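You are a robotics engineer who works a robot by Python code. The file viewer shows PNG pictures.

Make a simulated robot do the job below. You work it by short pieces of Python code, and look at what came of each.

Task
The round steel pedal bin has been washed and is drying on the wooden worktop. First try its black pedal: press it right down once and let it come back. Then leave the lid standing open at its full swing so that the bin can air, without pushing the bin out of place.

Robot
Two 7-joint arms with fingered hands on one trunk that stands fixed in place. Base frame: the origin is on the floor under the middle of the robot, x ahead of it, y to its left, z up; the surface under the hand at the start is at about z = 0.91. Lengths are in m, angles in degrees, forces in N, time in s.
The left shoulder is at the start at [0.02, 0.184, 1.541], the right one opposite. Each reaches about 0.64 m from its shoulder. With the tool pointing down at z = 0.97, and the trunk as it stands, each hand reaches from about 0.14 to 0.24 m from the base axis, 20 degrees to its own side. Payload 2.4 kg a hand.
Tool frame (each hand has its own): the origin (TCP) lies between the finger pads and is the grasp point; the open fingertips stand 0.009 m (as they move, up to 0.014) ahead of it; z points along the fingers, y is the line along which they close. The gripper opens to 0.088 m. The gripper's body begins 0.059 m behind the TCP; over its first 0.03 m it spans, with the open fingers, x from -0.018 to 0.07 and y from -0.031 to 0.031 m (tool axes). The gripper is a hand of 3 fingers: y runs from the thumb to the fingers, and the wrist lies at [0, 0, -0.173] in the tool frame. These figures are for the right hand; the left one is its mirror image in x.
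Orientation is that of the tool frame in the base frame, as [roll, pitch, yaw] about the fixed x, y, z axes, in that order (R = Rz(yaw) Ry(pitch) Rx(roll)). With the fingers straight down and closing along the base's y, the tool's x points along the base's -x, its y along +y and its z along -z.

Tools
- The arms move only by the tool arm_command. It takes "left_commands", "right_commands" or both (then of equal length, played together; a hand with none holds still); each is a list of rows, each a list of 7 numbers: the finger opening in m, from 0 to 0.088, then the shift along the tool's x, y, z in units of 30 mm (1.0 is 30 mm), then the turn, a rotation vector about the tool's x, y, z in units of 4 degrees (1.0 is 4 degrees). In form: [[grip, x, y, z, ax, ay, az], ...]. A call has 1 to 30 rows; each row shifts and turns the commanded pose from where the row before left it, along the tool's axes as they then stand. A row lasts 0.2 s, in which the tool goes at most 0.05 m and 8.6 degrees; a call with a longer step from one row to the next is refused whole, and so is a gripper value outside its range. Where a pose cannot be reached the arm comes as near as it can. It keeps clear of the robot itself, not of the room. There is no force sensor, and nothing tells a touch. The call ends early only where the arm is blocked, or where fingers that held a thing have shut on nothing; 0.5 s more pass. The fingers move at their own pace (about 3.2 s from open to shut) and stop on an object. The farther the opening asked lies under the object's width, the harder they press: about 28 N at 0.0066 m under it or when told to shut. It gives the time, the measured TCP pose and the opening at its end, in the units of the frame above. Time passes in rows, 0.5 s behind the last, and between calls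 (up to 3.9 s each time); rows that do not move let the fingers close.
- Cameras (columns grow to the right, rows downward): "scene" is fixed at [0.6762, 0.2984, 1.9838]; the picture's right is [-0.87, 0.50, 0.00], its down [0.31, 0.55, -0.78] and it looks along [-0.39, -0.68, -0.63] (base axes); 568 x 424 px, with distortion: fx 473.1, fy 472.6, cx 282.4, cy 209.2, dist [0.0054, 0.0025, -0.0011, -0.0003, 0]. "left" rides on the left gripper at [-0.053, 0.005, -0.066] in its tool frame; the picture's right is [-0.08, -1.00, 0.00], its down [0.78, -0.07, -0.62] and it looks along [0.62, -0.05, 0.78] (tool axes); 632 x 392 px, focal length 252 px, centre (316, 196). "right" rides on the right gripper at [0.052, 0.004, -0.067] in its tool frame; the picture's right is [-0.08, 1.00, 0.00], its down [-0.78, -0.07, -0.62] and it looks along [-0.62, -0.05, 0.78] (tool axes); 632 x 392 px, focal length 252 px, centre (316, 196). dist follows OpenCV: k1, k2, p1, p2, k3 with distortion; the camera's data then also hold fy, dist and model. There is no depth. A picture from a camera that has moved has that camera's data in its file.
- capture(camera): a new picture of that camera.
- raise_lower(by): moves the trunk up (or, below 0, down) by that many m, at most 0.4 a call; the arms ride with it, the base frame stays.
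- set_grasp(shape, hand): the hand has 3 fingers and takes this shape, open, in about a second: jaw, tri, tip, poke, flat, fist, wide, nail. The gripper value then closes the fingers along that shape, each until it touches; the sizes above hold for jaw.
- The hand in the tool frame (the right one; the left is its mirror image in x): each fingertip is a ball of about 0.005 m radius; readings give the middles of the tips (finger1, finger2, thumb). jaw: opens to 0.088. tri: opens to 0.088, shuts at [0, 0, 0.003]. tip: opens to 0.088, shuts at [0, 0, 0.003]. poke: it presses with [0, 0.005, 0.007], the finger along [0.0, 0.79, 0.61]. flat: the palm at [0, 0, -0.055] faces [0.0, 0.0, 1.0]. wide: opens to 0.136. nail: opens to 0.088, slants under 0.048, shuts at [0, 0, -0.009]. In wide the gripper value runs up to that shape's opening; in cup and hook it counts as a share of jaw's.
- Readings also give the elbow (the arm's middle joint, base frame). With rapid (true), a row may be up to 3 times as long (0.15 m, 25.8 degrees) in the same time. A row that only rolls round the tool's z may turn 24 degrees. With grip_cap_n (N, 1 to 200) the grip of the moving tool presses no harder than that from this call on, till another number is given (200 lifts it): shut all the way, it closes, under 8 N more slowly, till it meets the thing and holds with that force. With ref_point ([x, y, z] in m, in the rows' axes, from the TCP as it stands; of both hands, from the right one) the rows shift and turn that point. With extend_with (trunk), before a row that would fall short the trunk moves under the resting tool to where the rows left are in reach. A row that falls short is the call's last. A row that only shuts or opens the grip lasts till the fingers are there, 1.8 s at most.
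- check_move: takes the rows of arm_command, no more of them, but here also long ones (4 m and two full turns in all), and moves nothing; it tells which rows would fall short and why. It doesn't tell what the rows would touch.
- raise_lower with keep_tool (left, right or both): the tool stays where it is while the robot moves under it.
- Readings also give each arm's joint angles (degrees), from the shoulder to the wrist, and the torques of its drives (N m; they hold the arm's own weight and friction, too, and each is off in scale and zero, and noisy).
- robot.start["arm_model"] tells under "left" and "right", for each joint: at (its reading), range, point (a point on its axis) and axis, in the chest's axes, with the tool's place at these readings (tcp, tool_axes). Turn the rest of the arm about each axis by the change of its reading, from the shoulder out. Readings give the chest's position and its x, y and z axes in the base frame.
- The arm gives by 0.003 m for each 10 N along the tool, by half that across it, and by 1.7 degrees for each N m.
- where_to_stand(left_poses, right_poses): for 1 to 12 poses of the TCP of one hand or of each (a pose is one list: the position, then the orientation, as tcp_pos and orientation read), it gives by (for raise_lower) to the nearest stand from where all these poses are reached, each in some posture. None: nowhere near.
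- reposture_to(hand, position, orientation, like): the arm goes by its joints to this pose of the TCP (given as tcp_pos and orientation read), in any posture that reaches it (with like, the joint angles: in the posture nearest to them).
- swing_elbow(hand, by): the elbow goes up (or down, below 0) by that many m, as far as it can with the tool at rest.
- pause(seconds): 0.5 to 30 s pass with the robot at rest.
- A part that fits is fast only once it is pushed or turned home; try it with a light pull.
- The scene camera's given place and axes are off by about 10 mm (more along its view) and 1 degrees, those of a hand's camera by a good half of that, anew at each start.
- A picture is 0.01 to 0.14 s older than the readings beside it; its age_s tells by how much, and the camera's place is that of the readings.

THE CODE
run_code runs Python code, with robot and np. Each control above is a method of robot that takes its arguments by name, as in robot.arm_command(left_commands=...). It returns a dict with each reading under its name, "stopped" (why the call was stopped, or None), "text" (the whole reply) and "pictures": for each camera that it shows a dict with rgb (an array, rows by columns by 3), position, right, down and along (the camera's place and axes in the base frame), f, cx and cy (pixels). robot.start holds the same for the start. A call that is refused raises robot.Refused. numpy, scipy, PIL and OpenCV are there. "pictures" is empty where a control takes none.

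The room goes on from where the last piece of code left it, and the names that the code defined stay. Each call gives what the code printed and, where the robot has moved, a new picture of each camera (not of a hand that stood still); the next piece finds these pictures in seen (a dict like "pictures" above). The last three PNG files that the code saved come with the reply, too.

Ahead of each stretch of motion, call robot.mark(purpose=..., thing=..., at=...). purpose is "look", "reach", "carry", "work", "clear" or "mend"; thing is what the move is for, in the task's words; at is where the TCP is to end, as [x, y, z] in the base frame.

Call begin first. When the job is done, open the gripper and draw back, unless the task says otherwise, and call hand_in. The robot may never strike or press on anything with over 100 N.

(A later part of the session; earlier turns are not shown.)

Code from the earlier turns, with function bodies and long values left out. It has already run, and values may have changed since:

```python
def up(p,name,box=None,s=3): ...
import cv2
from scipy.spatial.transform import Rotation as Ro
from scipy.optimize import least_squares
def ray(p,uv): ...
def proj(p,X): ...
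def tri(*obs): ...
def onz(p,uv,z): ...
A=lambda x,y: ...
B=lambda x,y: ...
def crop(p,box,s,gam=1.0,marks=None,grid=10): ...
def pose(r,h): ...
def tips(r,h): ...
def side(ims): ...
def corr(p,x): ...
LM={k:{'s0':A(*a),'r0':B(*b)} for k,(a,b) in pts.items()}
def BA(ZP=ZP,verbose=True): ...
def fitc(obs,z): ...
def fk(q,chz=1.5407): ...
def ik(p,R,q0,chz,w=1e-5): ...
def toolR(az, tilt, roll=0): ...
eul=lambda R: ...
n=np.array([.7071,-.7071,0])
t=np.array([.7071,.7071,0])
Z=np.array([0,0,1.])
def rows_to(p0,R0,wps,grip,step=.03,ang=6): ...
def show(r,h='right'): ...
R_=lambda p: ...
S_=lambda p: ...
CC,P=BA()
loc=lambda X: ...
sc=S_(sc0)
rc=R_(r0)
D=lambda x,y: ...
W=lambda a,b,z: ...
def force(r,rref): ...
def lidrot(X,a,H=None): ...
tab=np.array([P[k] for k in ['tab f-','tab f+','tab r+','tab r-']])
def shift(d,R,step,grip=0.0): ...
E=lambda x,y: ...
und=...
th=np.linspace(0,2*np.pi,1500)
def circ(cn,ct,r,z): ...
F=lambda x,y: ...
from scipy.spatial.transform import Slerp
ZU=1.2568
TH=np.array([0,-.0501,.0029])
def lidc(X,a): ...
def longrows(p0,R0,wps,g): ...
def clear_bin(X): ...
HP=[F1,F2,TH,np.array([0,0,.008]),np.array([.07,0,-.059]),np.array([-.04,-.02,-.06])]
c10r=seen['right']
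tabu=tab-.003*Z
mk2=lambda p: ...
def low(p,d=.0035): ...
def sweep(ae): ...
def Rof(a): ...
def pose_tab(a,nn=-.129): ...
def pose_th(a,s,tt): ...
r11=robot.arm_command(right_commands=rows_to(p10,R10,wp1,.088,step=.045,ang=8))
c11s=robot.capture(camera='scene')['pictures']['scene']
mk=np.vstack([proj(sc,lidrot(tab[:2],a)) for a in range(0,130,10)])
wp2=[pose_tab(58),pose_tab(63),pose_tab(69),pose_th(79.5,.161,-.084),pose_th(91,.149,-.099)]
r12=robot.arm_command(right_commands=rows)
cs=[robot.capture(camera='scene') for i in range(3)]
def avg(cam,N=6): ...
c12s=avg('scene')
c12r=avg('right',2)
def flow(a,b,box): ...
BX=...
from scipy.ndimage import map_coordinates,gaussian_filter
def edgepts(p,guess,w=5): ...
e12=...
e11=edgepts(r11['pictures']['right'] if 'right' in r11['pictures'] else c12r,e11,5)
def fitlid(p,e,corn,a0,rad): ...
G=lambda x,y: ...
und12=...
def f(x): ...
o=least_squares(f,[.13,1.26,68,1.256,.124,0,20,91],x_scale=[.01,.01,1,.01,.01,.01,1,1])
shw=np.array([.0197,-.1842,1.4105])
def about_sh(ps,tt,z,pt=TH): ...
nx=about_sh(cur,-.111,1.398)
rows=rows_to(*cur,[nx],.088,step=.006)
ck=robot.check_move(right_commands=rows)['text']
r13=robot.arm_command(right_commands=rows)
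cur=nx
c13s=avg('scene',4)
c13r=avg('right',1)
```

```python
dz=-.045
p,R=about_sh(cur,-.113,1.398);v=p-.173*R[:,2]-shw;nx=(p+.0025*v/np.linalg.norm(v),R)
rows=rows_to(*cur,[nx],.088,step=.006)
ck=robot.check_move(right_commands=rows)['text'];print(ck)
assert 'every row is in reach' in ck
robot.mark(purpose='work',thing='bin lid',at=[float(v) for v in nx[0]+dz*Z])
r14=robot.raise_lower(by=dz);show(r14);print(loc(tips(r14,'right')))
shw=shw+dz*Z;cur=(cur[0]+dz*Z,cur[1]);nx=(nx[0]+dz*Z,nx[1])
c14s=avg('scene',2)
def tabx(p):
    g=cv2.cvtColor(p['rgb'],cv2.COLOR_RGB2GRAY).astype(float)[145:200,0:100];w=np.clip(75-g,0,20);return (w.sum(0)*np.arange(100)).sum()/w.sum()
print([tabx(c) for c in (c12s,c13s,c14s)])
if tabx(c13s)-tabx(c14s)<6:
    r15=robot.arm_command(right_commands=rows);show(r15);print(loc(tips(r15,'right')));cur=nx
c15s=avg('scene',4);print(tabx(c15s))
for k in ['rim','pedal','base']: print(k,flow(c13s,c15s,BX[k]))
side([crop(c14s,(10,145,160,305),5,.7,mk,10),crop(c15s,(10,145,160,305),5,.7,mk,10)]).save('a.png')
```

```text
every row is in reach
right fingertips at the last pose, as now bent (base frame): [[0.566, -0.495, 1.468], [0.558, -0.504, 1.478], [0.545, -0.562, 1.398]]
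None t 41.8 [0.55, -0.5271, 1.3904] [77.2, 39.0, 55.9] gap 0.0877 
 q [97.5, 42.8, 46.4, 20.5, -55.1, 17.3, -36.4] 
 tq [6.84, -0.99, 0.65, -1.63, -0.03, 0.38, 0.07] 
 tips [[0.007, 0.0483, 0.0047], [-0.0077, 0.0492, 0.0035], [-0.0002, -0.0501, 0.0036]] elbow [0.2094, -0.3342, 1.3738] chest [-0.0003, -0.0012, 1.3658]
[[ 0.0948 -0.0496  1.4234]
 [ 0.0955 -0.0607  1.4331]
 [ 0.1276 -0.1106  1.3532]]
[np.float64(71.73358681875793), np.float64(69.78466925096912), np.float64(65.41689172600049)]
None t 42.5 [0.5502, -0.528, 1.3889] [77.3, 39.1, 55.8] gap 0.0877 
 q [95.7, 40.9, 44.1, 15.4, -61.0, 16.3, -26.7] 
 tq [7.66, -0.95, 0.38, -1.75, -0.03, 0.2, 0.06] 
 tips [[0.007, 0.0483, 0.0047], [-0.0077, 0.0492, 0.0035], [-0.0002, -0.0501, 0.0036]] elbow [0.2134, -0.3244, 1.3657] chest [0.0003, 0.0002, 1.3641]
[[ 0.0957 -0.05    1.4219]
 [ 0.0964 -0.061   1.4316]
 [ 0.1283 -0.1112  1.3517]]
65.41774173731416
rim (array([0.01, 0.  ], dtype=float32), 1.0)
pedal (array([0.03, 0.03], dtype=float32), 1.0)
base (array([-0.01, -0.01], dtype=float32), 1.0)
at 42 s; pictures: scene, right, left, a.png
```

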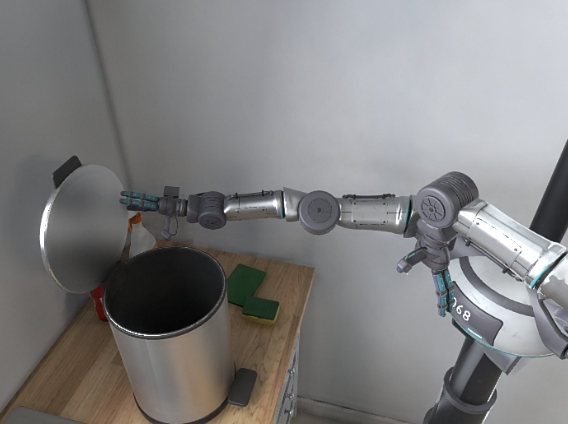

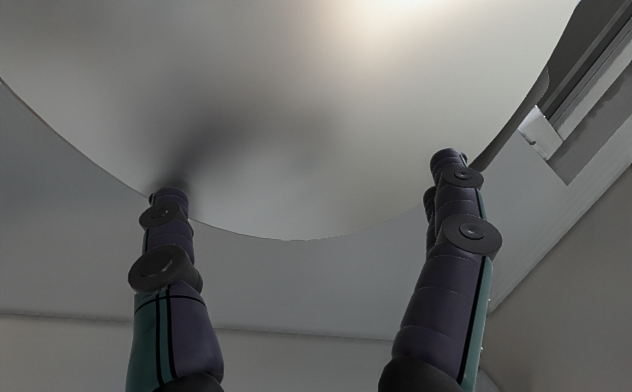

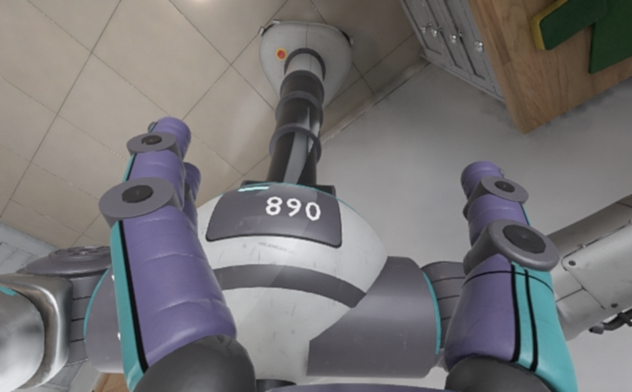

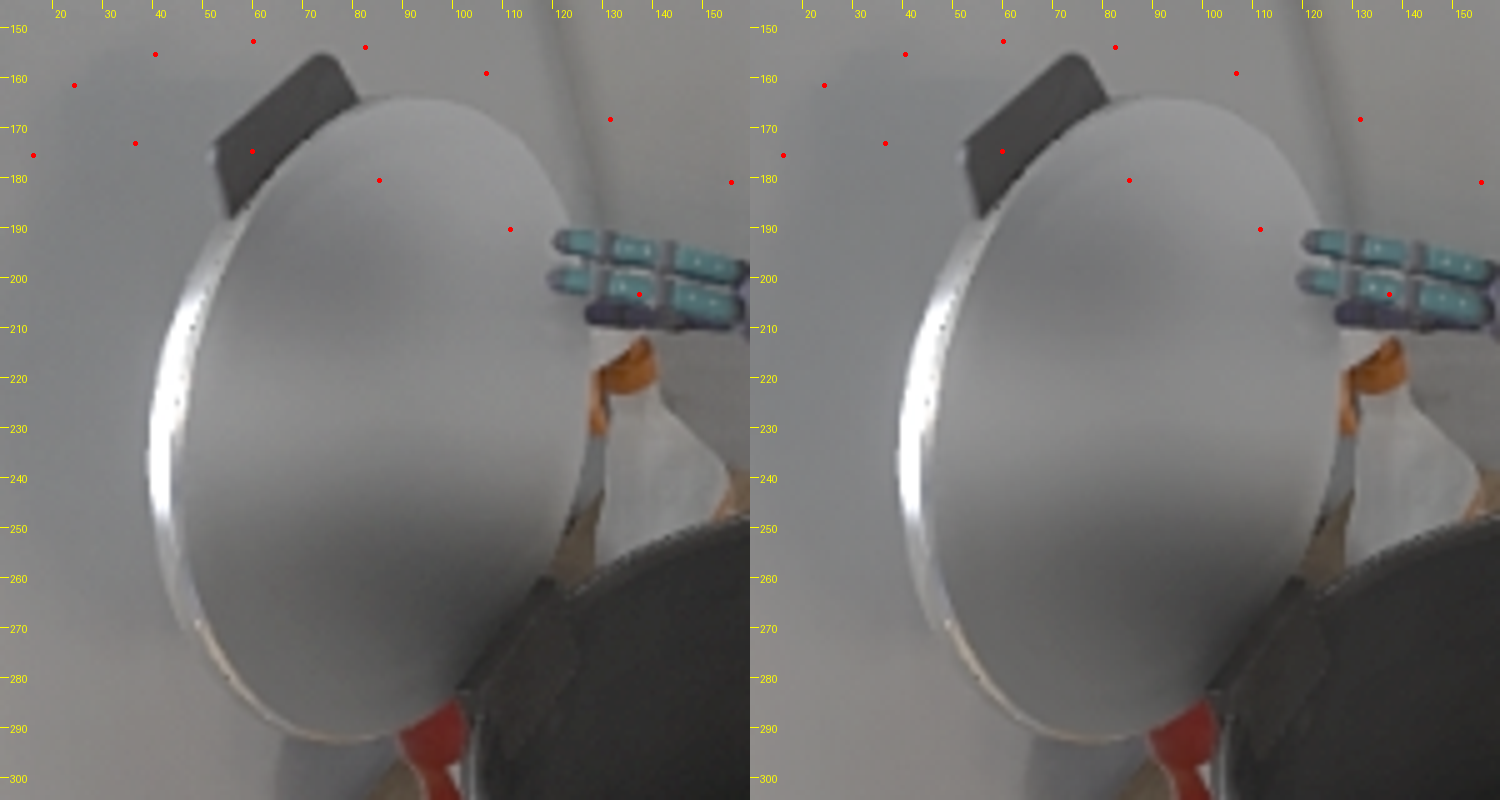

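```python
c15r=avg('right',4)
def autofit(p,r,a,rad=.123):
    pc=R_(p);x=np.zeros(3);c=lidrot(W(.0035,0,ZU),a)+.0055*n;nn=Ro.from_rotvec(t*np.radians(a)).apply(Z)
    for w in (9,4,2.5):
        u=np.cross(nn,t);u/=np.linalg.norm(u);v=np.cross(u,nn)
        X=c+rad*(np.outer(np.cos(th[::12]),u)+np.outer(np.sin(th[::12]),v));q=proj(pc,X);dep=(X-pc['position'])@pc['along']
        e=edgepts(p,np.clip(q,-2000,2000)+np.random.randn(*q.shape)*1e-6,w)
        ok=(dep>.02)&(q[:,0]>5)&(q[:,0]<625)&(q[:,1]>5)&(q[:,1]<385)&~((q[:,0]>125)&(q[:,0]<205)&(q[:,1]>170))&~((q[:,0]>412)&(q[:,0]<490)&(q[:,1]>140))
        o,c,nn=fitlid(pc,e[ok],[],a,rad)
    return round(o.cost,2),ok.sum(),loc(c),np.degrees(np.arctan2(nn@n,nn[2])).round(2),((c-tips(r,'right')[2])@nn).round(4),np.linalg.norm(np.cross(c-tips(r,'right')[2],nn)).round(4)
for p,r,a in [(c12r,r12,91.3),(c13r,r13,92.1),(c15r,r15,94)]: print(autofit(p,r,a))
for b in [(130,245,200,295),(140,200,182,228),(440,215,500,255)]: print(flow(c12r,c13r,b),flow(c13r,c15r,b))
for r in (r12,r13,r14,r15):
    p,R,pt=fk(r['right_joint angles'],r['chest position'][2]);a=pt[5]-pt[1];b=p+R@r['right_fingertips'][2]-pt[5]
    print(np.linalg.norm(a),np.linalg.norm(b),np.degrees(np.arccos(a@b/np.linalg.norm(a)/np.linalg.norm(b))),loc(pt[5]+b))
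side([crop(c,(110,130,230,300),4,.8) for c in (c12r,c13r,c15r)]).save('a.png')
crop(c15s,(85,240,145,305),14,.5).save('b.png')
```

```text
(np.float64(2.69), np.int64(36), array([0.1345, 0.001 , 1.3864]), np.float64(91.29), np.float64(0.0066), np.float64(0.1018))
(np.float64(2.45), np.int64(35), array([0.1352, 0.001 , 1.3844]), np.float64(91.96), np.float64(0.0073), np.float64(0.1114))
(np.float64(3.32), np.int64(39), array([0.1397, 0.0017, 1.3871]), np.float64(94.14), np.float64(0.0083), np.float64(0.1186))
(array([ 0.03, -0.01], dtype=float32), 0.999) (array([ 0.04, -0.05], dtype=float32), 0.995)
(array([ 0.04, -0.02], dtype=float32), 0.998) (array([0.2 , 0.09], dtype=float32), 0.986)
(array([-0.08, -0.07], dtype=float32), 0.992) (array([-0.1 , -0.06], dtype=float32), 0.994)
0.4628712531259676 0.18363664212439318 1.8382102466786423 [ 0.1257 -0.0984  1.4098]
0.46142821334496 0.18363159643056917 1.8403339428136467 [ 0.1263 -0.1109  1.3975]
0.46199564048080605 0.18363264557668685 1.7379164540180931 [ 0.1268 -0.1102  1.3536]
0.46288972325237837 0.18363734475543536 1.7608823731861512 [ 0.128  -0.1117  1.3514]
at 42 s; pictures: a.png, b.png
```

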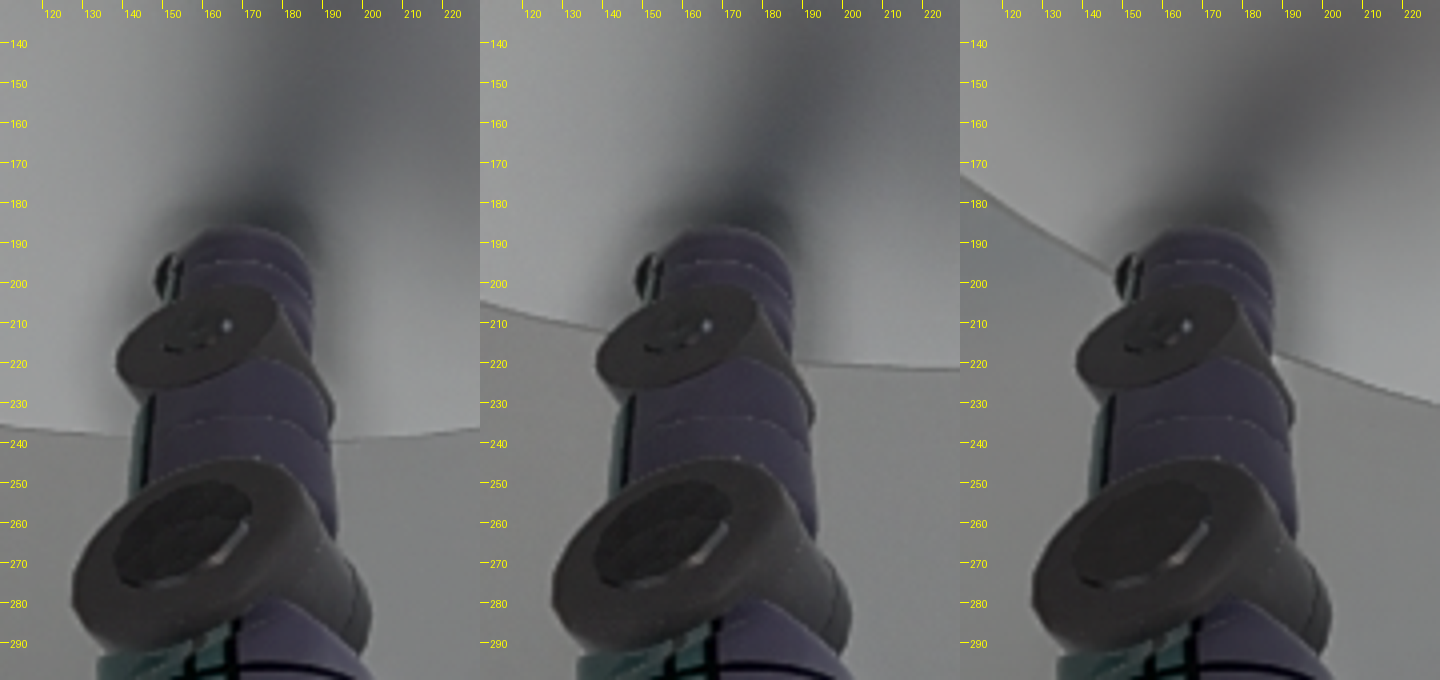

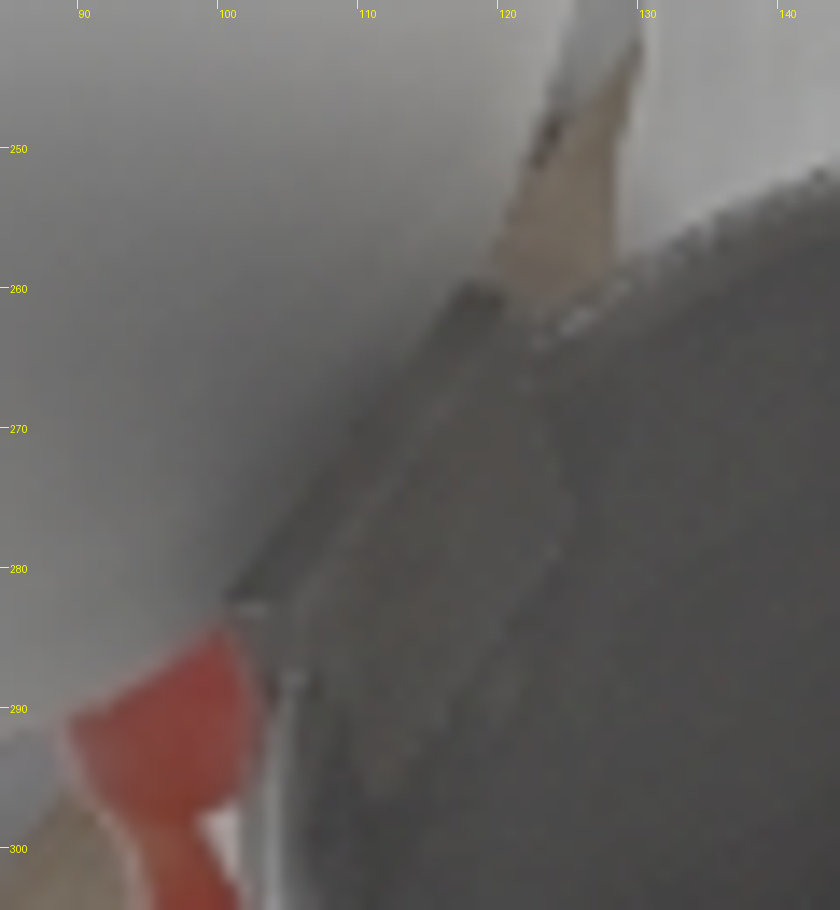

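```python
robot.mark(purpose='work',thing='bin lid',at=[float(v) for v in W(.122,-.095,1.372)])
r16=robot.set_grasp(shape='flat',hand='right');show(r16);print(loc(tips(r16,'right')))
print(np.linalg.norm(np.array(r16['right_fingertips'])+[0,0,.173],axis=1))
c16s=avg('scene',4);c16r=avg('right',2);print(tabx(c16s))
crop(c16s,(10,145,210,305),6,.7,mk,10).save('a.png')
```

```text
None t 43.4 [0.55, -0.5281, 1.3891] [77.2, 39.1, 55.8] gap 0.0 
 q [95.7, 40.9, 44.1, 15.4, -60.9, 16.3, -26.8] 
 tq [7.35, -0.51, 0.49, -1.6, 0.01, 0.31, 0.04] 
 tips [[0.0083, 0.0172, 0.0109], [-0.0085, 0.0156, 0.0107], [-0.0004, 0.0158, 0.0003]] elbow [0.2134, -0.3265, 1.3652] chest [0.0002, 0.0001, 1.3642]
[[ 0.1115 -0.0647  1.3988]
 [ 0.1143 -0.0785  1.4081]
 [ 0.1033 -0.0755  1.4014]]
[0.1849 0.1846 0.174 ]
65.41272570937231
at 43 s; pictures: scene, right, a.png
```

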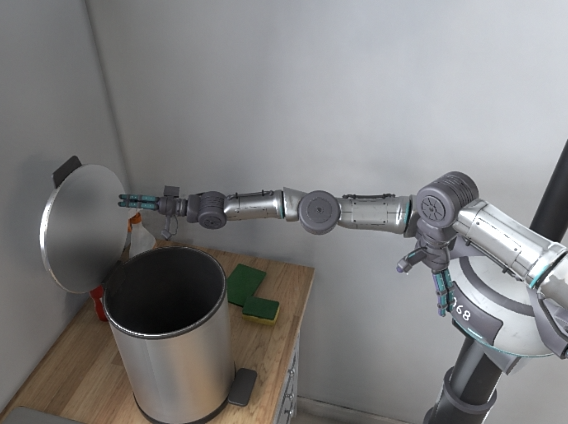

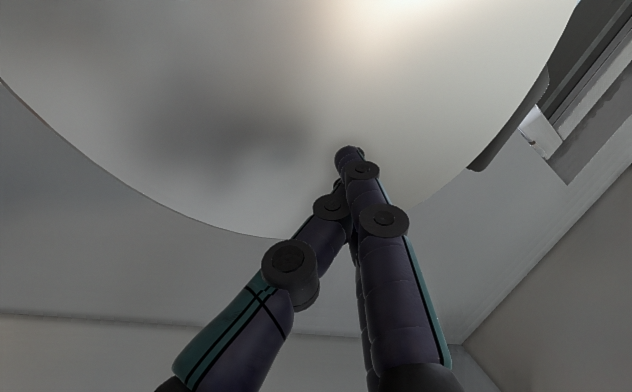

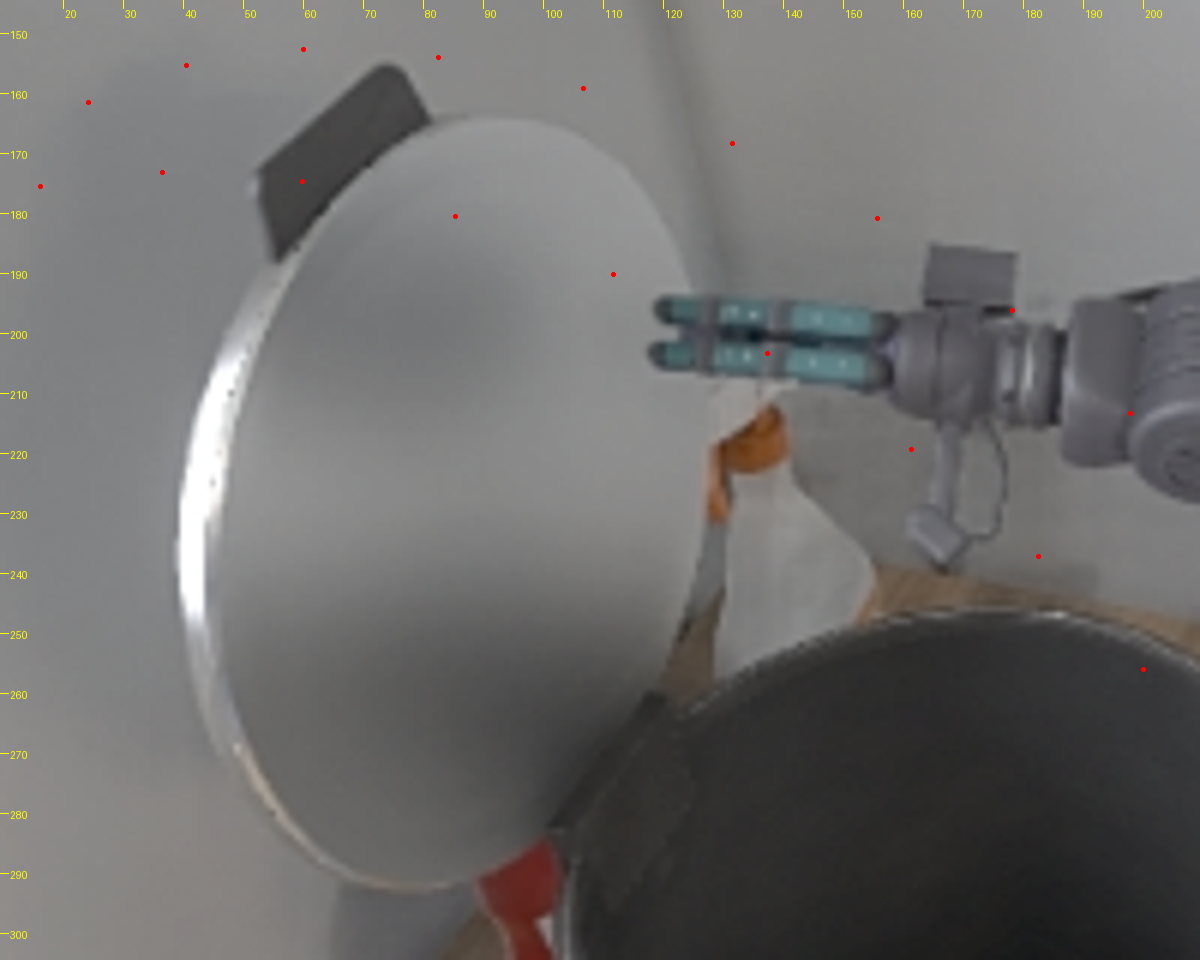

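```python
FL2=np.array([-.0083,.0162,.0108])
p,R=cur;wr=p-.173*R[:,2]
R2=R@Ro.from_euler('x',20.5,degrees=True).as_matrix();ps=(wr+.173*R2[:,2],R2)
a=wr-shw;b=ps[0]+R2@FL2-wr;print(np.degrees(np.arccos(a@b/np.linalg.norm(a)/np.linalg.norm(b))),loc(p+R@TH),loc(ps[0]+R2@FL2))
nx=about_sh(ps,-.116,1.354,FL2);print(loc(nx[0]+nx[1]@FL2))
w2=nx[0]-.173*nx[1][:,2];s2=Slerp([0,1],Ro.from_matrix([R,nx[1]]))
wps=[((wr+(w2-wr)*u)+.173*s2(u).as_matrix()[:,2],s2(u).as_matrix()) for u in (.25,.55,.82,1)]
rows=rows_to(*cur,wps,.088,step=.04,ang=8)
ck=robot.check_move(right_commands=rows)['text'];print(ck)
assert 'every row is in reach' in ck
r17=robot.arm_command(right_commands=rows);show(r17);print(loc(tips(r17,'right')));cur=nx
cs=[robot.capture(camera='scene')['pictures']['scene'] for i in range(3)];print([tabx(c) for c in cs])
c17s=avg('scene',4);c17r=avg('right',2);print(tabx(c17s))
for k in ['rim','pedal','base']: print(k,flow(c16s,c17s,BX[k]))
crop(c17s,(10,145,210,305),6,.7,mk,10).save('a.png')
```

```text
2.581942308597666 [ 0.1283 -0.1126  1.353 ] [ 0.131  -0.1178  1.3592]
[ 0.1306 -0.116   1.354 ]
right hand would fall short: row 4 (row 4: the arm is stretched; short by 0.012 m and 4.0 degrees; another posture of the arm reaches the last pose; with extend_with the robot looks for a place from which the rows are in reach)
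right fingertips at the last pose, as now bent (base frame): [[0.552, -0.556, 1.344], [0.544, -0.566, 1.353], [0.539, -0.554, 1.349]]
Traceback (most recent call last):
  File "code32", line 11, in <module>
    assert 'every row is in reach' in ck
           ^^^^^^^^^^^^^^^^^^^^^^^^^^^^^
AssertionError
at 43 s; pictures: scene
```

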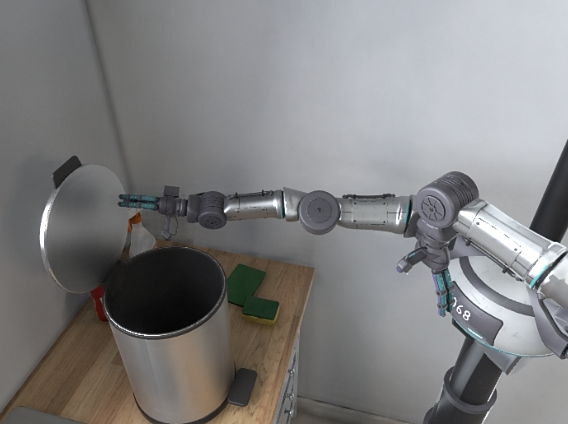

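```python
q16=(np.array(r16['right_joint angles'])+r15['right_joint angles'])/2;CH2=1.3655
pf,Rf,_=fk(q16,CH2);print(loc(pf+Rf@TH))
opts={}
for q5e,q6e in [(-61,-4),(-61,-6),(-75,-5),(-45,-5),(-61,1),(-85,-5.5)]:
    def mkq(x): return np.array([x[0],x[1],q16[2],q16[3],q5e,q6e,q16[6]-(q5e-q16[4])])
    def g(x):
        p,R,_=fk(mkq(x),CH2);return loc(p+R@FL2)
    x=least_squares(lambda x:g(x)[1:]-[-.115,1.354],q16[:2]).x
    wps=[fk(q16+(mkq(x)-q16)*u,CH2)[:2] for u in (.25,.55,.85,1)]
    rows=rows_to(pf,Rf,wps,.088,step=.04,ang=8);opts[q5e,q6e]=rows
    print(q5e,q6e,g(x),robot.check_move(right_commands=rows)['text'])
```

```text
[ 0.1273 -0.1118  1.3526]
-61 -4 [ 0.1287 -0.115   1.354 ] every row is in reach
right fingertips at the last pose, as now bent (base frame): [[0.549, -0.554, 1.344], [0.544, -0.565, 1.354], [0.537, -0.554, 1.35]]
-61 -6 [ 0.1284 -0.115   1.354 ] every row is in reach
right fingertips at the last pose, as now bent (base frame): [[0.549, -0.553, 1.344], [0.544, -0.565, 1.354], [0.537, -0.554, 1.351]]
-75 -5 [ 0.1289 -0.115   1.354 ] every row is in reach
right fingertips at the last pose, as now bent (base frame): [[0.55, -0.554, 1.344], [0.544, -0.566, 1.354], [0.538, -0.554, 1.35]]
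-45 -5 [ 0.1281 -0.115   1.354 ] every row is in reach
right fingertips at the last pose, as now bent (base frame): [[0.549, -0.553, 1.344], [0.543, -0.565, 1.353], [0.537, -0.554, 1.35]]
-61 1 [ 0.1286 -0.115   1.354 ] every row is in reach
right fingertips at the last pose, as now bent (base frame): [[0.55, -0.554, 1.344], [0.544, -0.565, 1.354], [0.537, -0.554, 1.35]]
-85 -5.5 [ 0.1291 -0.115   1.354 ] every row is in reach
right fingertips at the last pose, as now bent (base frame): [[0.55, -0.554, 1.344], [0.544, -0.566, 1.353], [0.538, -0.554, 1.35]]
at 43 s; pictures: scene
```

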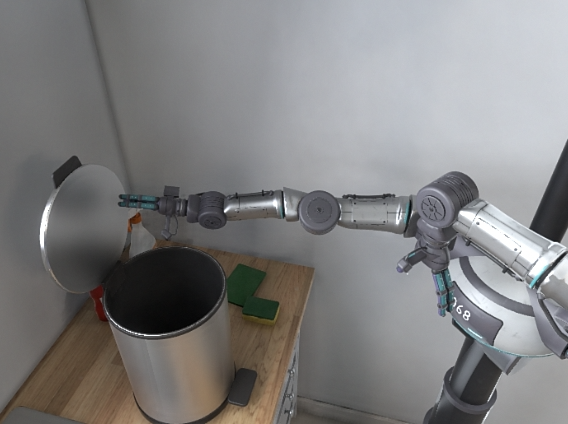

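```python
robot.mark(purpose='work',thing='bin lid',at=[.533,-.559,1.337])
r17=robot.arm_command(right_commands=opts[-85,-5.5]);show(r17);print(loc(tips(r17,'right')))
cs=[robot.capture(camera='scene')['pictures']['scene'] for i in range(3)];print([tabx(c) for c in cs])
c17s=avg('scene',4);c17r=avg('right',2);print(tabx(c17s))
for k in ['rim','pedal','base']: print(k,flow(c16s,c17s,BX[k]))
p,R,_=fk(r17['right_joint angles'],CH2);print(loc(p+R@FL2))
crop(c17s,(10,145,210,305),6,.7,mk,10).save('a.png')
```

```text
None t 44.7 [0.5277, -0.5616, 1.3386] [102.5, 38.7, 63.4] gap 0.0 
 q [99.0, 40.4, 21.6, 15.4, -44.7, -3.0, -22.0] 
 tq [7.21, -1.3, 0.48, -2.35, -0.08, 0.24, 0.04] 
 tips [[0.0083, 0.0172, 0.0109], [-0.0085, 0.0156, 0.0107], [0.0004, 0.0149, -0.0002]] elbow [0.21, -0.3329, 1.3688] chest [0.0001, -0.0, 1.3643]
[[ 0.1249 -0.1044  1.3447]
 [ 0.1288 -0.1179  1.354 ]
 [ 0.1161 -0.1138  1.3497]]
[np.float64(65.4149459193707), np.float64(65.40395966551894), np.float64(65.41594986483166)]
65.41877611206685
rim (array([-0.,  0.], dtype=float32), 1.0)
pedal (array([-0.01,  0.01], dtype=float32), 1.0)
base (array([-0.01, -0.01], dtype=float32), 1.0)
[ 0.1294 -0.1173  1.3545]
at 45 s; pictures: scene, right, a.png
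```

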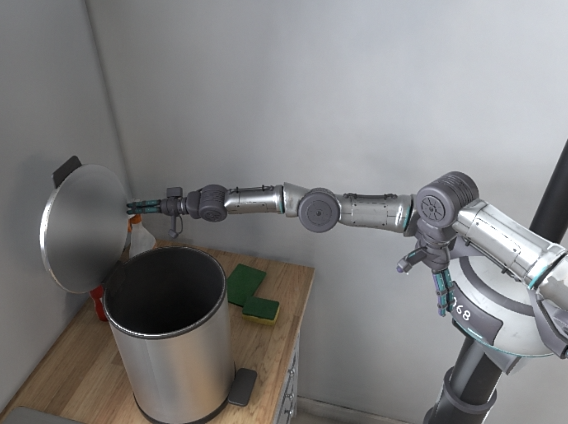

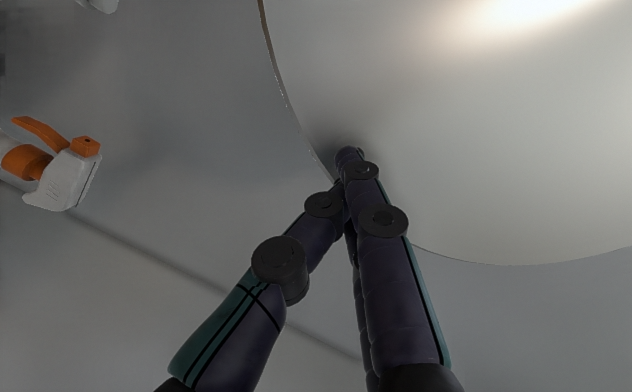

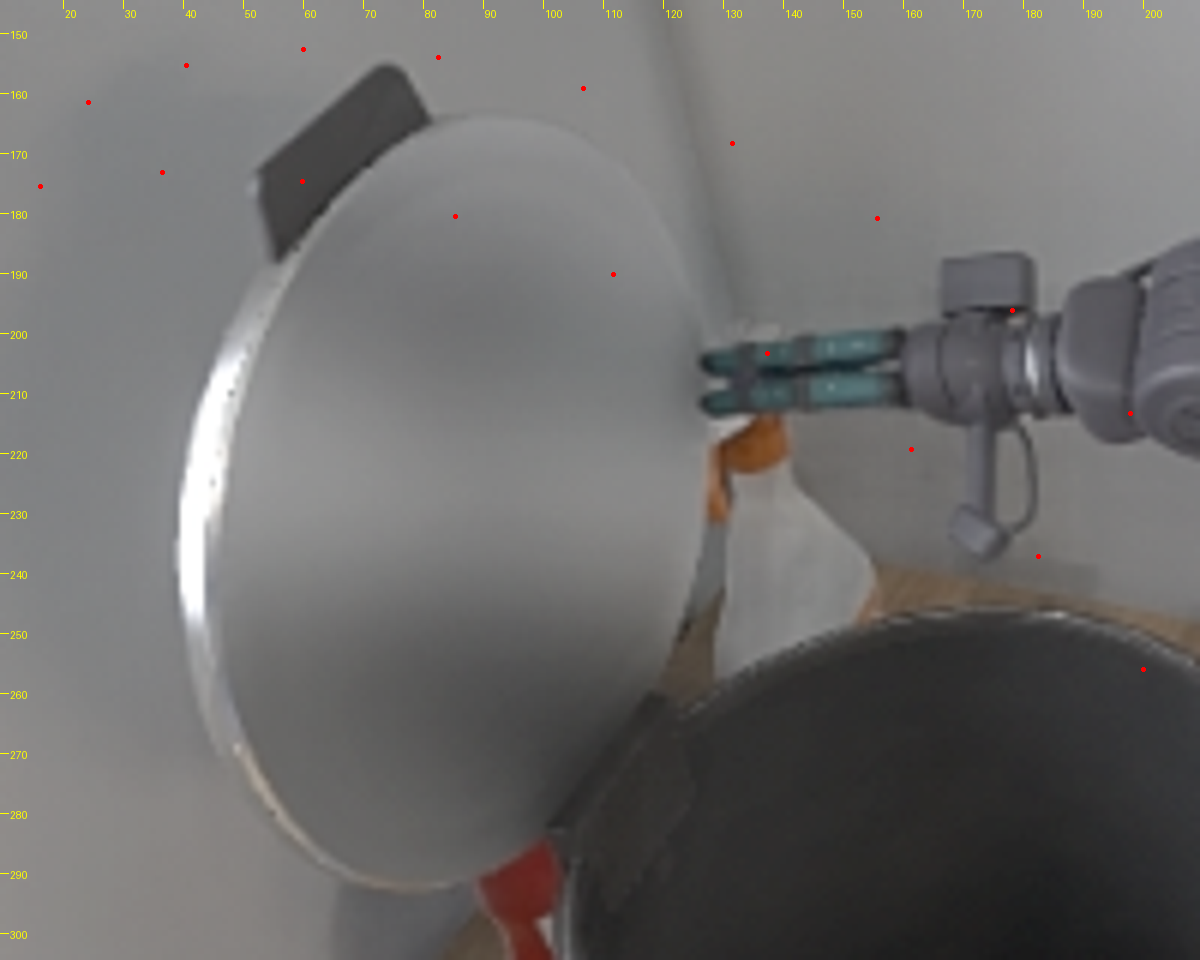

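```python
print('finger flow',flow(c16r,c17r,(360,205,410,240)),flow(c16r,c17r,(347,162,379,180)))
print('spray head',loc(tri((sc,(134,206)),(rc,(106,164)))[0]))
p17,R17=pose(r17,'right')
Rg=toolR(-45,40);TS=-.248
grasp=(W(-.136,TS,.928)-Rg@[0,0,.0075],Rg);hover=(grasp[0]-.05*Rg[:,2]+.015*Z,Rg)
from scipy.interpolate import CubicSpline
from scipy.spatial.transform import RotationSpline
def smooth(keys,step=.03,ang=6.5):
    Ps=np.array([k[0] for k in keys]);Rr=Ro.from_matrix([k[1] for k in keys])
    d=np.maximum(np.linalg.norm(np.diff(Ps,axis=0),axis=1)/step,np.degrees((Rr[:-1].inv()*Rr[1:]).magnitude())/ang)
    u=np.r_[0,np.cumsum(d)];N=int(np.ceil(u[-1]))+1
    w=np.ones(N);w[0]=w[-1]=.5;uu=np.cumsum(w)/w.sum()*u[-1]
    return list(zip(CubicSpline(u,Ps,bc_type='natural')(uu),Slerp(u,Rr)(np.clip(uu,0,u[-1])).as_matrix()))
keys=[(p17,R17),(W(.055,-.185,1.31),toolR(-40,92,38)),(W(-.015,-.245,1.17),toolR(-46,70,15)),hover]
wpS=smooth(keys);rowsS=rows_to(p17,R17,wpS,.088,step=.049,ang=8.5)
print(len(rowsS),robot.check_move(right_commands=rowsS+rows_to(*hover,[grasp],.088))['text'])
def clear_open(X):
    l=loc(X);r=np.hypot(l[0]-.0035,l[1]);return min(np.hypot(max(r-.125,0),max(l[2]-1.257,0)),l[2]-.91)
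q=np.array(r17['right_joint angles'])
for p,R in wpS+[grasp]:
    q,e=ik(p,R,q,CH2);pt=fk(q,CH2)[2];print(loc(p),q.round(),'elbow',loc(pt[3]),'clear',round(min(clear_open(p+R@h) for h in HP),3),round(clear_open(pt[5]),3))
```

```text
finger flow (array([-0.66, -0.06], dtype=float32), 0.968) (array([-0.36, -0.  ], dtype=float32), 0.933)
spray head [ 0.2634 -0.3186  1.169 ]
18 every row is in reach
right fingertips at the last pose, as now bent (base frame): [[0.274, -0.455, 0.92], [0.282, -0.464, 0.93], [0.272, -0.455, 0.933]]
[ 0.1055 -0.1342  1.3354] [113.  36. -13.  41. -10.  14. -33.] elbow [-0.2765 -0.1889  1.4177] clear 0.041 0.114
[ 0.0846 -0.1549  1.3282] [121.  34. -22.  59.  -5.  30. -39.] elbow [-0.2834 -0.191   1.4432] clear 0.026 0.112
[ 0.0653 -0.1743  1.3181] [123.  34. -26.  70.  -3.  43. -42.] elbow [-0.286  -0.1927  1.4508] clear 0.013 0.115
[ 0.0487 -0.1917  1.3034] [124.  34. -28.  78.  -3.  51. -44.] elbow [-0.2867 -0.1948  1.4531] clear 0.031 0.126
[ 0.0348 -0.2065  1.2836] [125.  34. -31.  83.  -5.  51. -46.] elbow [-0.2879 -0.197   1.4566] clear 0.052 0.141
[ 0.0228 -0.2189  1.2598] [124.  34. -33.  86.  -6.  52. -47.] elbow [-0.2867 -0.1967  1.4535] clear 0.052 0.153
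[ 0.0117 -0.2291  1.2334] [121.  34. -34.  89.  -6.  52. -48.] elbow [-0.284  -0.1943  1.4458] clear 0.057 0.162
[ 0.0007 -0.2372  1.2056] [117.  33. -34.  90.  -5.  51. -50.] elbow [-0.2808 -0.1901  1.4348] clear 0.064 0.17
[-0.0112 -0.2435  1.1779] [113.  33. -33.  91.  -4.  51. -53.] elbow [-0.2781 -0.184   1.4222] clear 0.07 0.176
[-0.025  -0.2481  1.1513] [110.  33. -32.  92.  -4.  51. -53.] elbow [-0.2757 -0.1831  1.4105] clear 0.075 0.185
[-0.0407 -0.2511  1.1263] [107.  34. -31.  93.  -6.  52. -54.] elbow [-0.2739 -0.1836  1.3998] clear 0.081 0.196
[-0.0582 -0.2529  1.1026] [104.  34. -29.  94.  -7.  52. -54.] elbow [-0.2727 -0.1827  1.3894] clear 0.087 0.206
[-0.0771 -0.2535  1.0801] [101.  34. -28.  96.  -8.  53. -55.] elbow [-0.2722 -0.1807  1.3789] clear 0.093 0.215
[-0.0971 -0.2532  1.0585] [ 98.  33. -26.  97.  -9.  53. -55.] elbow [-0.2723 -0.1776  1.3681] clear 0.099 0.224
[-0.1181 -0.2522  1.0375] [ 94.  32. -24.  99.  -9.  53. -56.] elbow [-0.2732 -0.1737  1.3567] clear 0.108 0.233
[-0.1398 -0.2507  1.0171] [ 91.  31. -22. 100.  -8.  54. -57.] elbow [-0.2748 -0.1692  1.3444] clear 0.099 0.229
[-0.1619 -0.2489  0.997 ] [ 87.  30. -20. 100.  -8.  53. -58.] elbow [-0.2774 -0.1642  1.3313] clear 0.079 0.216
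[-0.173 -0.248  0.987] [ 85.  29. -19. 100.  -8.  53. -59.] elbow [-0.2791 -0.1616  1.3244] clear 0.069 0.21
[-0.1408 -0.248   0.9337] [ 70.  30. -13.  75.  -7.  41. -55.] elbow [-0.2923 -0.1738  1.272 ] clear 0.015 0.156
at 45 s; pictures: scene
```

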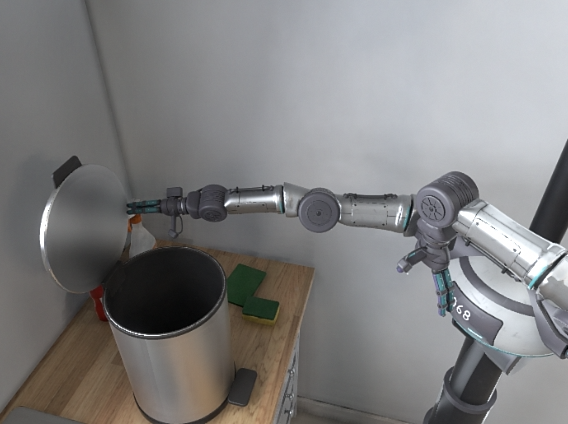

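```python
keys=[(p17,R17),(W(.06,-.2,1.335),toolR(-41,92,36)),(W(-.015,-.255,1.18),toolR(-46,70,15)),hover]
wpS=smooth(keys);rowsS=rows_to(p17,R17,wpS,.088,step=.049,ang=8.5)
cl=min(clear_open(p+R@h) for p,R in wpS for h in HP);ck=robot.check_move(right_commands=rowsS)['text'];print(cl,ck)
assert cl>.025 and 'every row is in reach' in ck
robot.mark(purpose='reach',thing='sponge, to reach the bin lid with',at=[float(v) for v in grasp[0]])
r18=robot.arm_command(right_commands=rowsS);show(r18)
r19=robot.set_grasp(shape='jaw',hand='right');show(r19);print(loc(tips(r19,'right')),pose(r19,'right')[0]-hover[0],loc(np.array(r19['right_elbow'])))
c19s=avg('scene',3);c19r=avg('right',1);print(tabx(c19s))
spg=np.array([P['sp1'],P['sp2'],P['sp3'],P['sp1']+P['sp3']-P['sp2']])
crop(c19r,(130,0,500,280),4,.7,proj(R_(c19r),spg),20).save('a.png')
```

```text
0.03680261113517492 every row is in reach
right fingertips at the last pose, as now bent (base frame): [[0.251, -0.432, 0.973], [0.259, -0.441, 0.983], [0.249, -0.433, 0.986]]
None t 49.6 [0.238, -0.441, 0.9857] [-179.7, 39.9, 134.8] gap 0.0 
 q [87.2, 33.3, -15.4, 100.5, -6.2, 52.0, -65.8] 
 tq [4.88, -0.35, -0.87, -0.15, 0.08, 0.23, 0.07] 
 tips [[0.0085, 0.0161, 0.0116], [-0.008, 0.0142, 0.0104], [-0.0001, 0.0152, 0.0009]] elbow [0.2149, -0.3222, 1.3286] chest [0.0002, 0.0002, 1.3636]
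None t 50.5 [0.2382, -0.4413, 0.9858] [-179.8, 40.1, 134.8] gap 0.088 
 q [87.2, 33.3, -15.4, 100.5, -6.2, 52.0, -65.8] 
 tq [5.07, 0.22, -1.02, -0.08, 0.02, 0.17, 0.04] 
 tips [[0.0071, 0.0488, 0.0042], [-0.008, 0.0496, 0.0035], [-0.0001, -0.0471, 0.0038]] elbow [0.2149, -0.3222, 1.3286] chest [0.0001, 0.0001, 1.3636]
[[-0.176  -0.1945  0.9779]
 [-0.1649 -0.1938  0.9881]
 [-0.1713 -0.2904  0.9831]] [ 0.0029  0.0038 -0.0012] [-0.2743 -0.1756  1.3286]
65.40773480662983
at 51 s; pictures: scene, right, a.png
```

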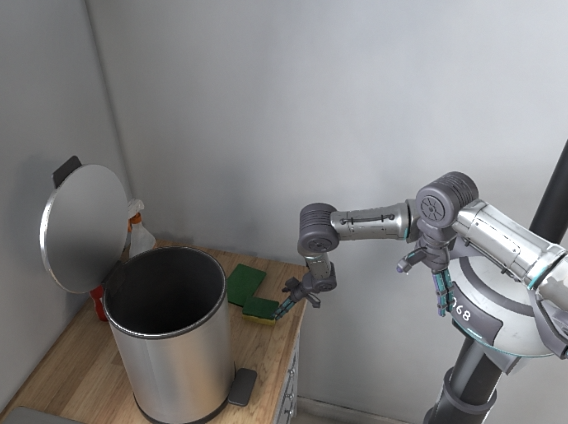

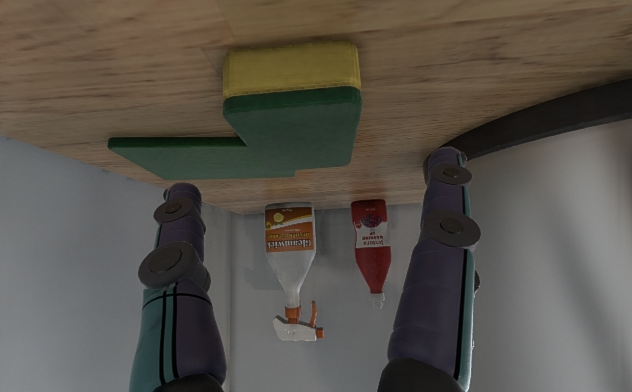

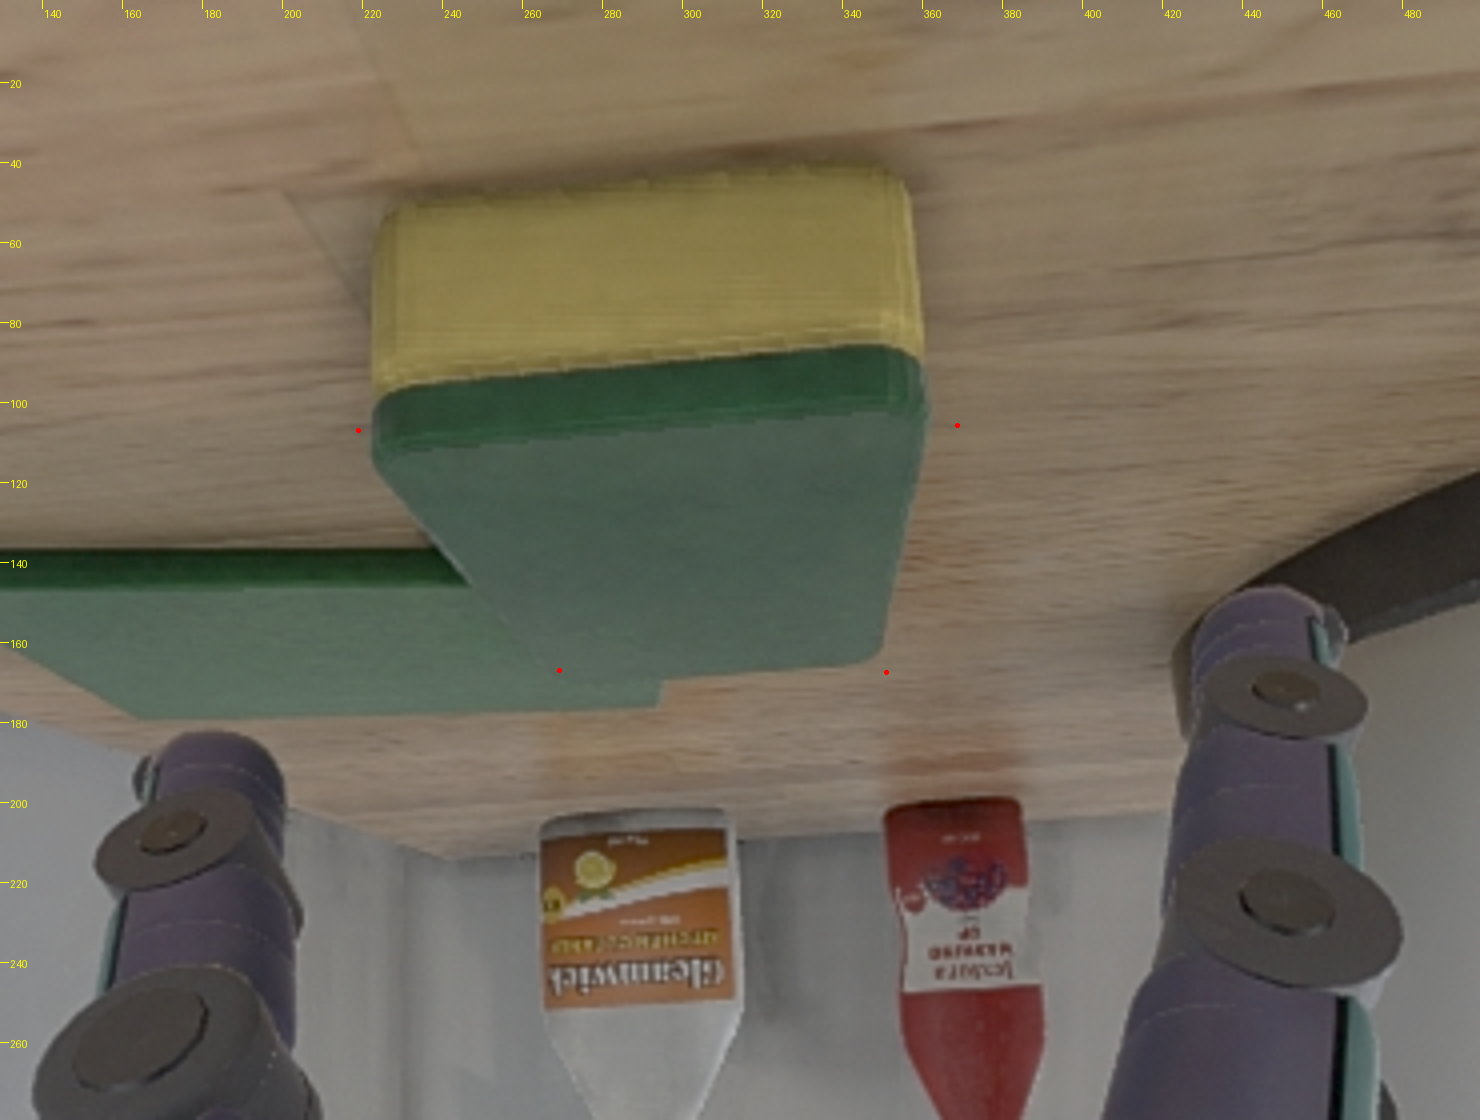

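```python
for uv in [(220,112.5),(362,100.5),(349,164),(268,172)]: print([loc(onz(R_(c19r),uv,z)) for z in (.94,.943)])
for uv in [(223,50.5),(356,39)]: print([loc(onz(R_(c19r),uv,z)) for z in (.907,.91,.913)])
for k,uv in [('sp1',(220,112.5)),('sp2',(362,100.5)),('sp3',(349,164))]:
    X,e=tri((R_(c19r),uv),(sc,LM[k]['s0']),(rc,LM[k]['r0']));print(k,loc(X),e)
```

```text
[array([-0.157 , -0.2809,  0.94  ]), array([-0.162 , -0.2786,  0.943 ])]
[array([-0.1572, -0.2178,  0.94  ]), array([-0.1622, -0.2186,  0.943 ])]
[array([-0.0676, -0.2174,  0.94  ]), array([-0.0771, -0.2183,  0.943 ])]
[array([-0.0613, -0.2832,  0.94  ]), array([-0.0712, -0.2807,  0.943 ])]
[array([-0.1555, -0.2806,  0.907 ]), array([-0.1588, -0.2792,  0.91  ]), array([-0.1621, -0.2777,  0.913 ])]
[array([-0.1548, -0.2174,  0.907 ]), array([-0.1581, -0.218 ,  0.91  ]), array([-0.1614, -0.2185,  0.913 ])]
sp1 [-0.1594 -0.2799  0.9418] [0.0003, 0.0009, 0.0007]
sp2 [-0.1584 -0.2175  0.941 ] [0.0005, 0.0005, 0.0008]
sp3 [-0.0663 -0.2173  0.9401] [0.0005, 0.0007, 0.0007]
at 51 s; pictures: none, as the robot has not moved
```

```python
p19,R19=pose(r19,'right')
grasp=(W(-.136,-.2495,.9268)-Rg@[0,0,.0075],Rg)
mid=(grasp[0]-.012*Rg[:,2]+.002*Z,Rg)
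rows=rows_to(p19,R19,[mid],.084,step=.016)+rows_to(*mid,[grasp],.08,step=.007)+[[0.,0,0,0,0,0,0]]
r20=robot.arm_command(right_commands=rows,grip_cap_n=14);show(r20);print(loc(tips(r20,'right')))
c20s=avg('scene',3);crop(c20s,(215,250,335,350),9,.7).save('a.png')
```

```text
None t 56.2 [0.2573, -0.4698, 0.9319] [179.5, 40.0, 134.9] gap 0.0119 
 q [70.8, 34.4, -7.9, 74.8, -8.5, 40.4, -60.8] 
 tq [4.91, 1.33, -1.03, -0.43, 0.01, 0.16, 0.01] 
 tips [[0.0079, -0.0035, 0.0018], [-0.0079, -0.0022, -0.0001], [-0.0006, -0.022, 0.0029]] elbow [0.1961, -0.3215, 1.275] chest [0.0001, 0.0001, 1.3636]
[[-0.1448 -0.2534  0.9254]
 [-0.1339 -0.2522  0.937 ]
 [-0.1375 -0.2719  0.9299]]
at 56 s; pictures: scene, right, a.png
```

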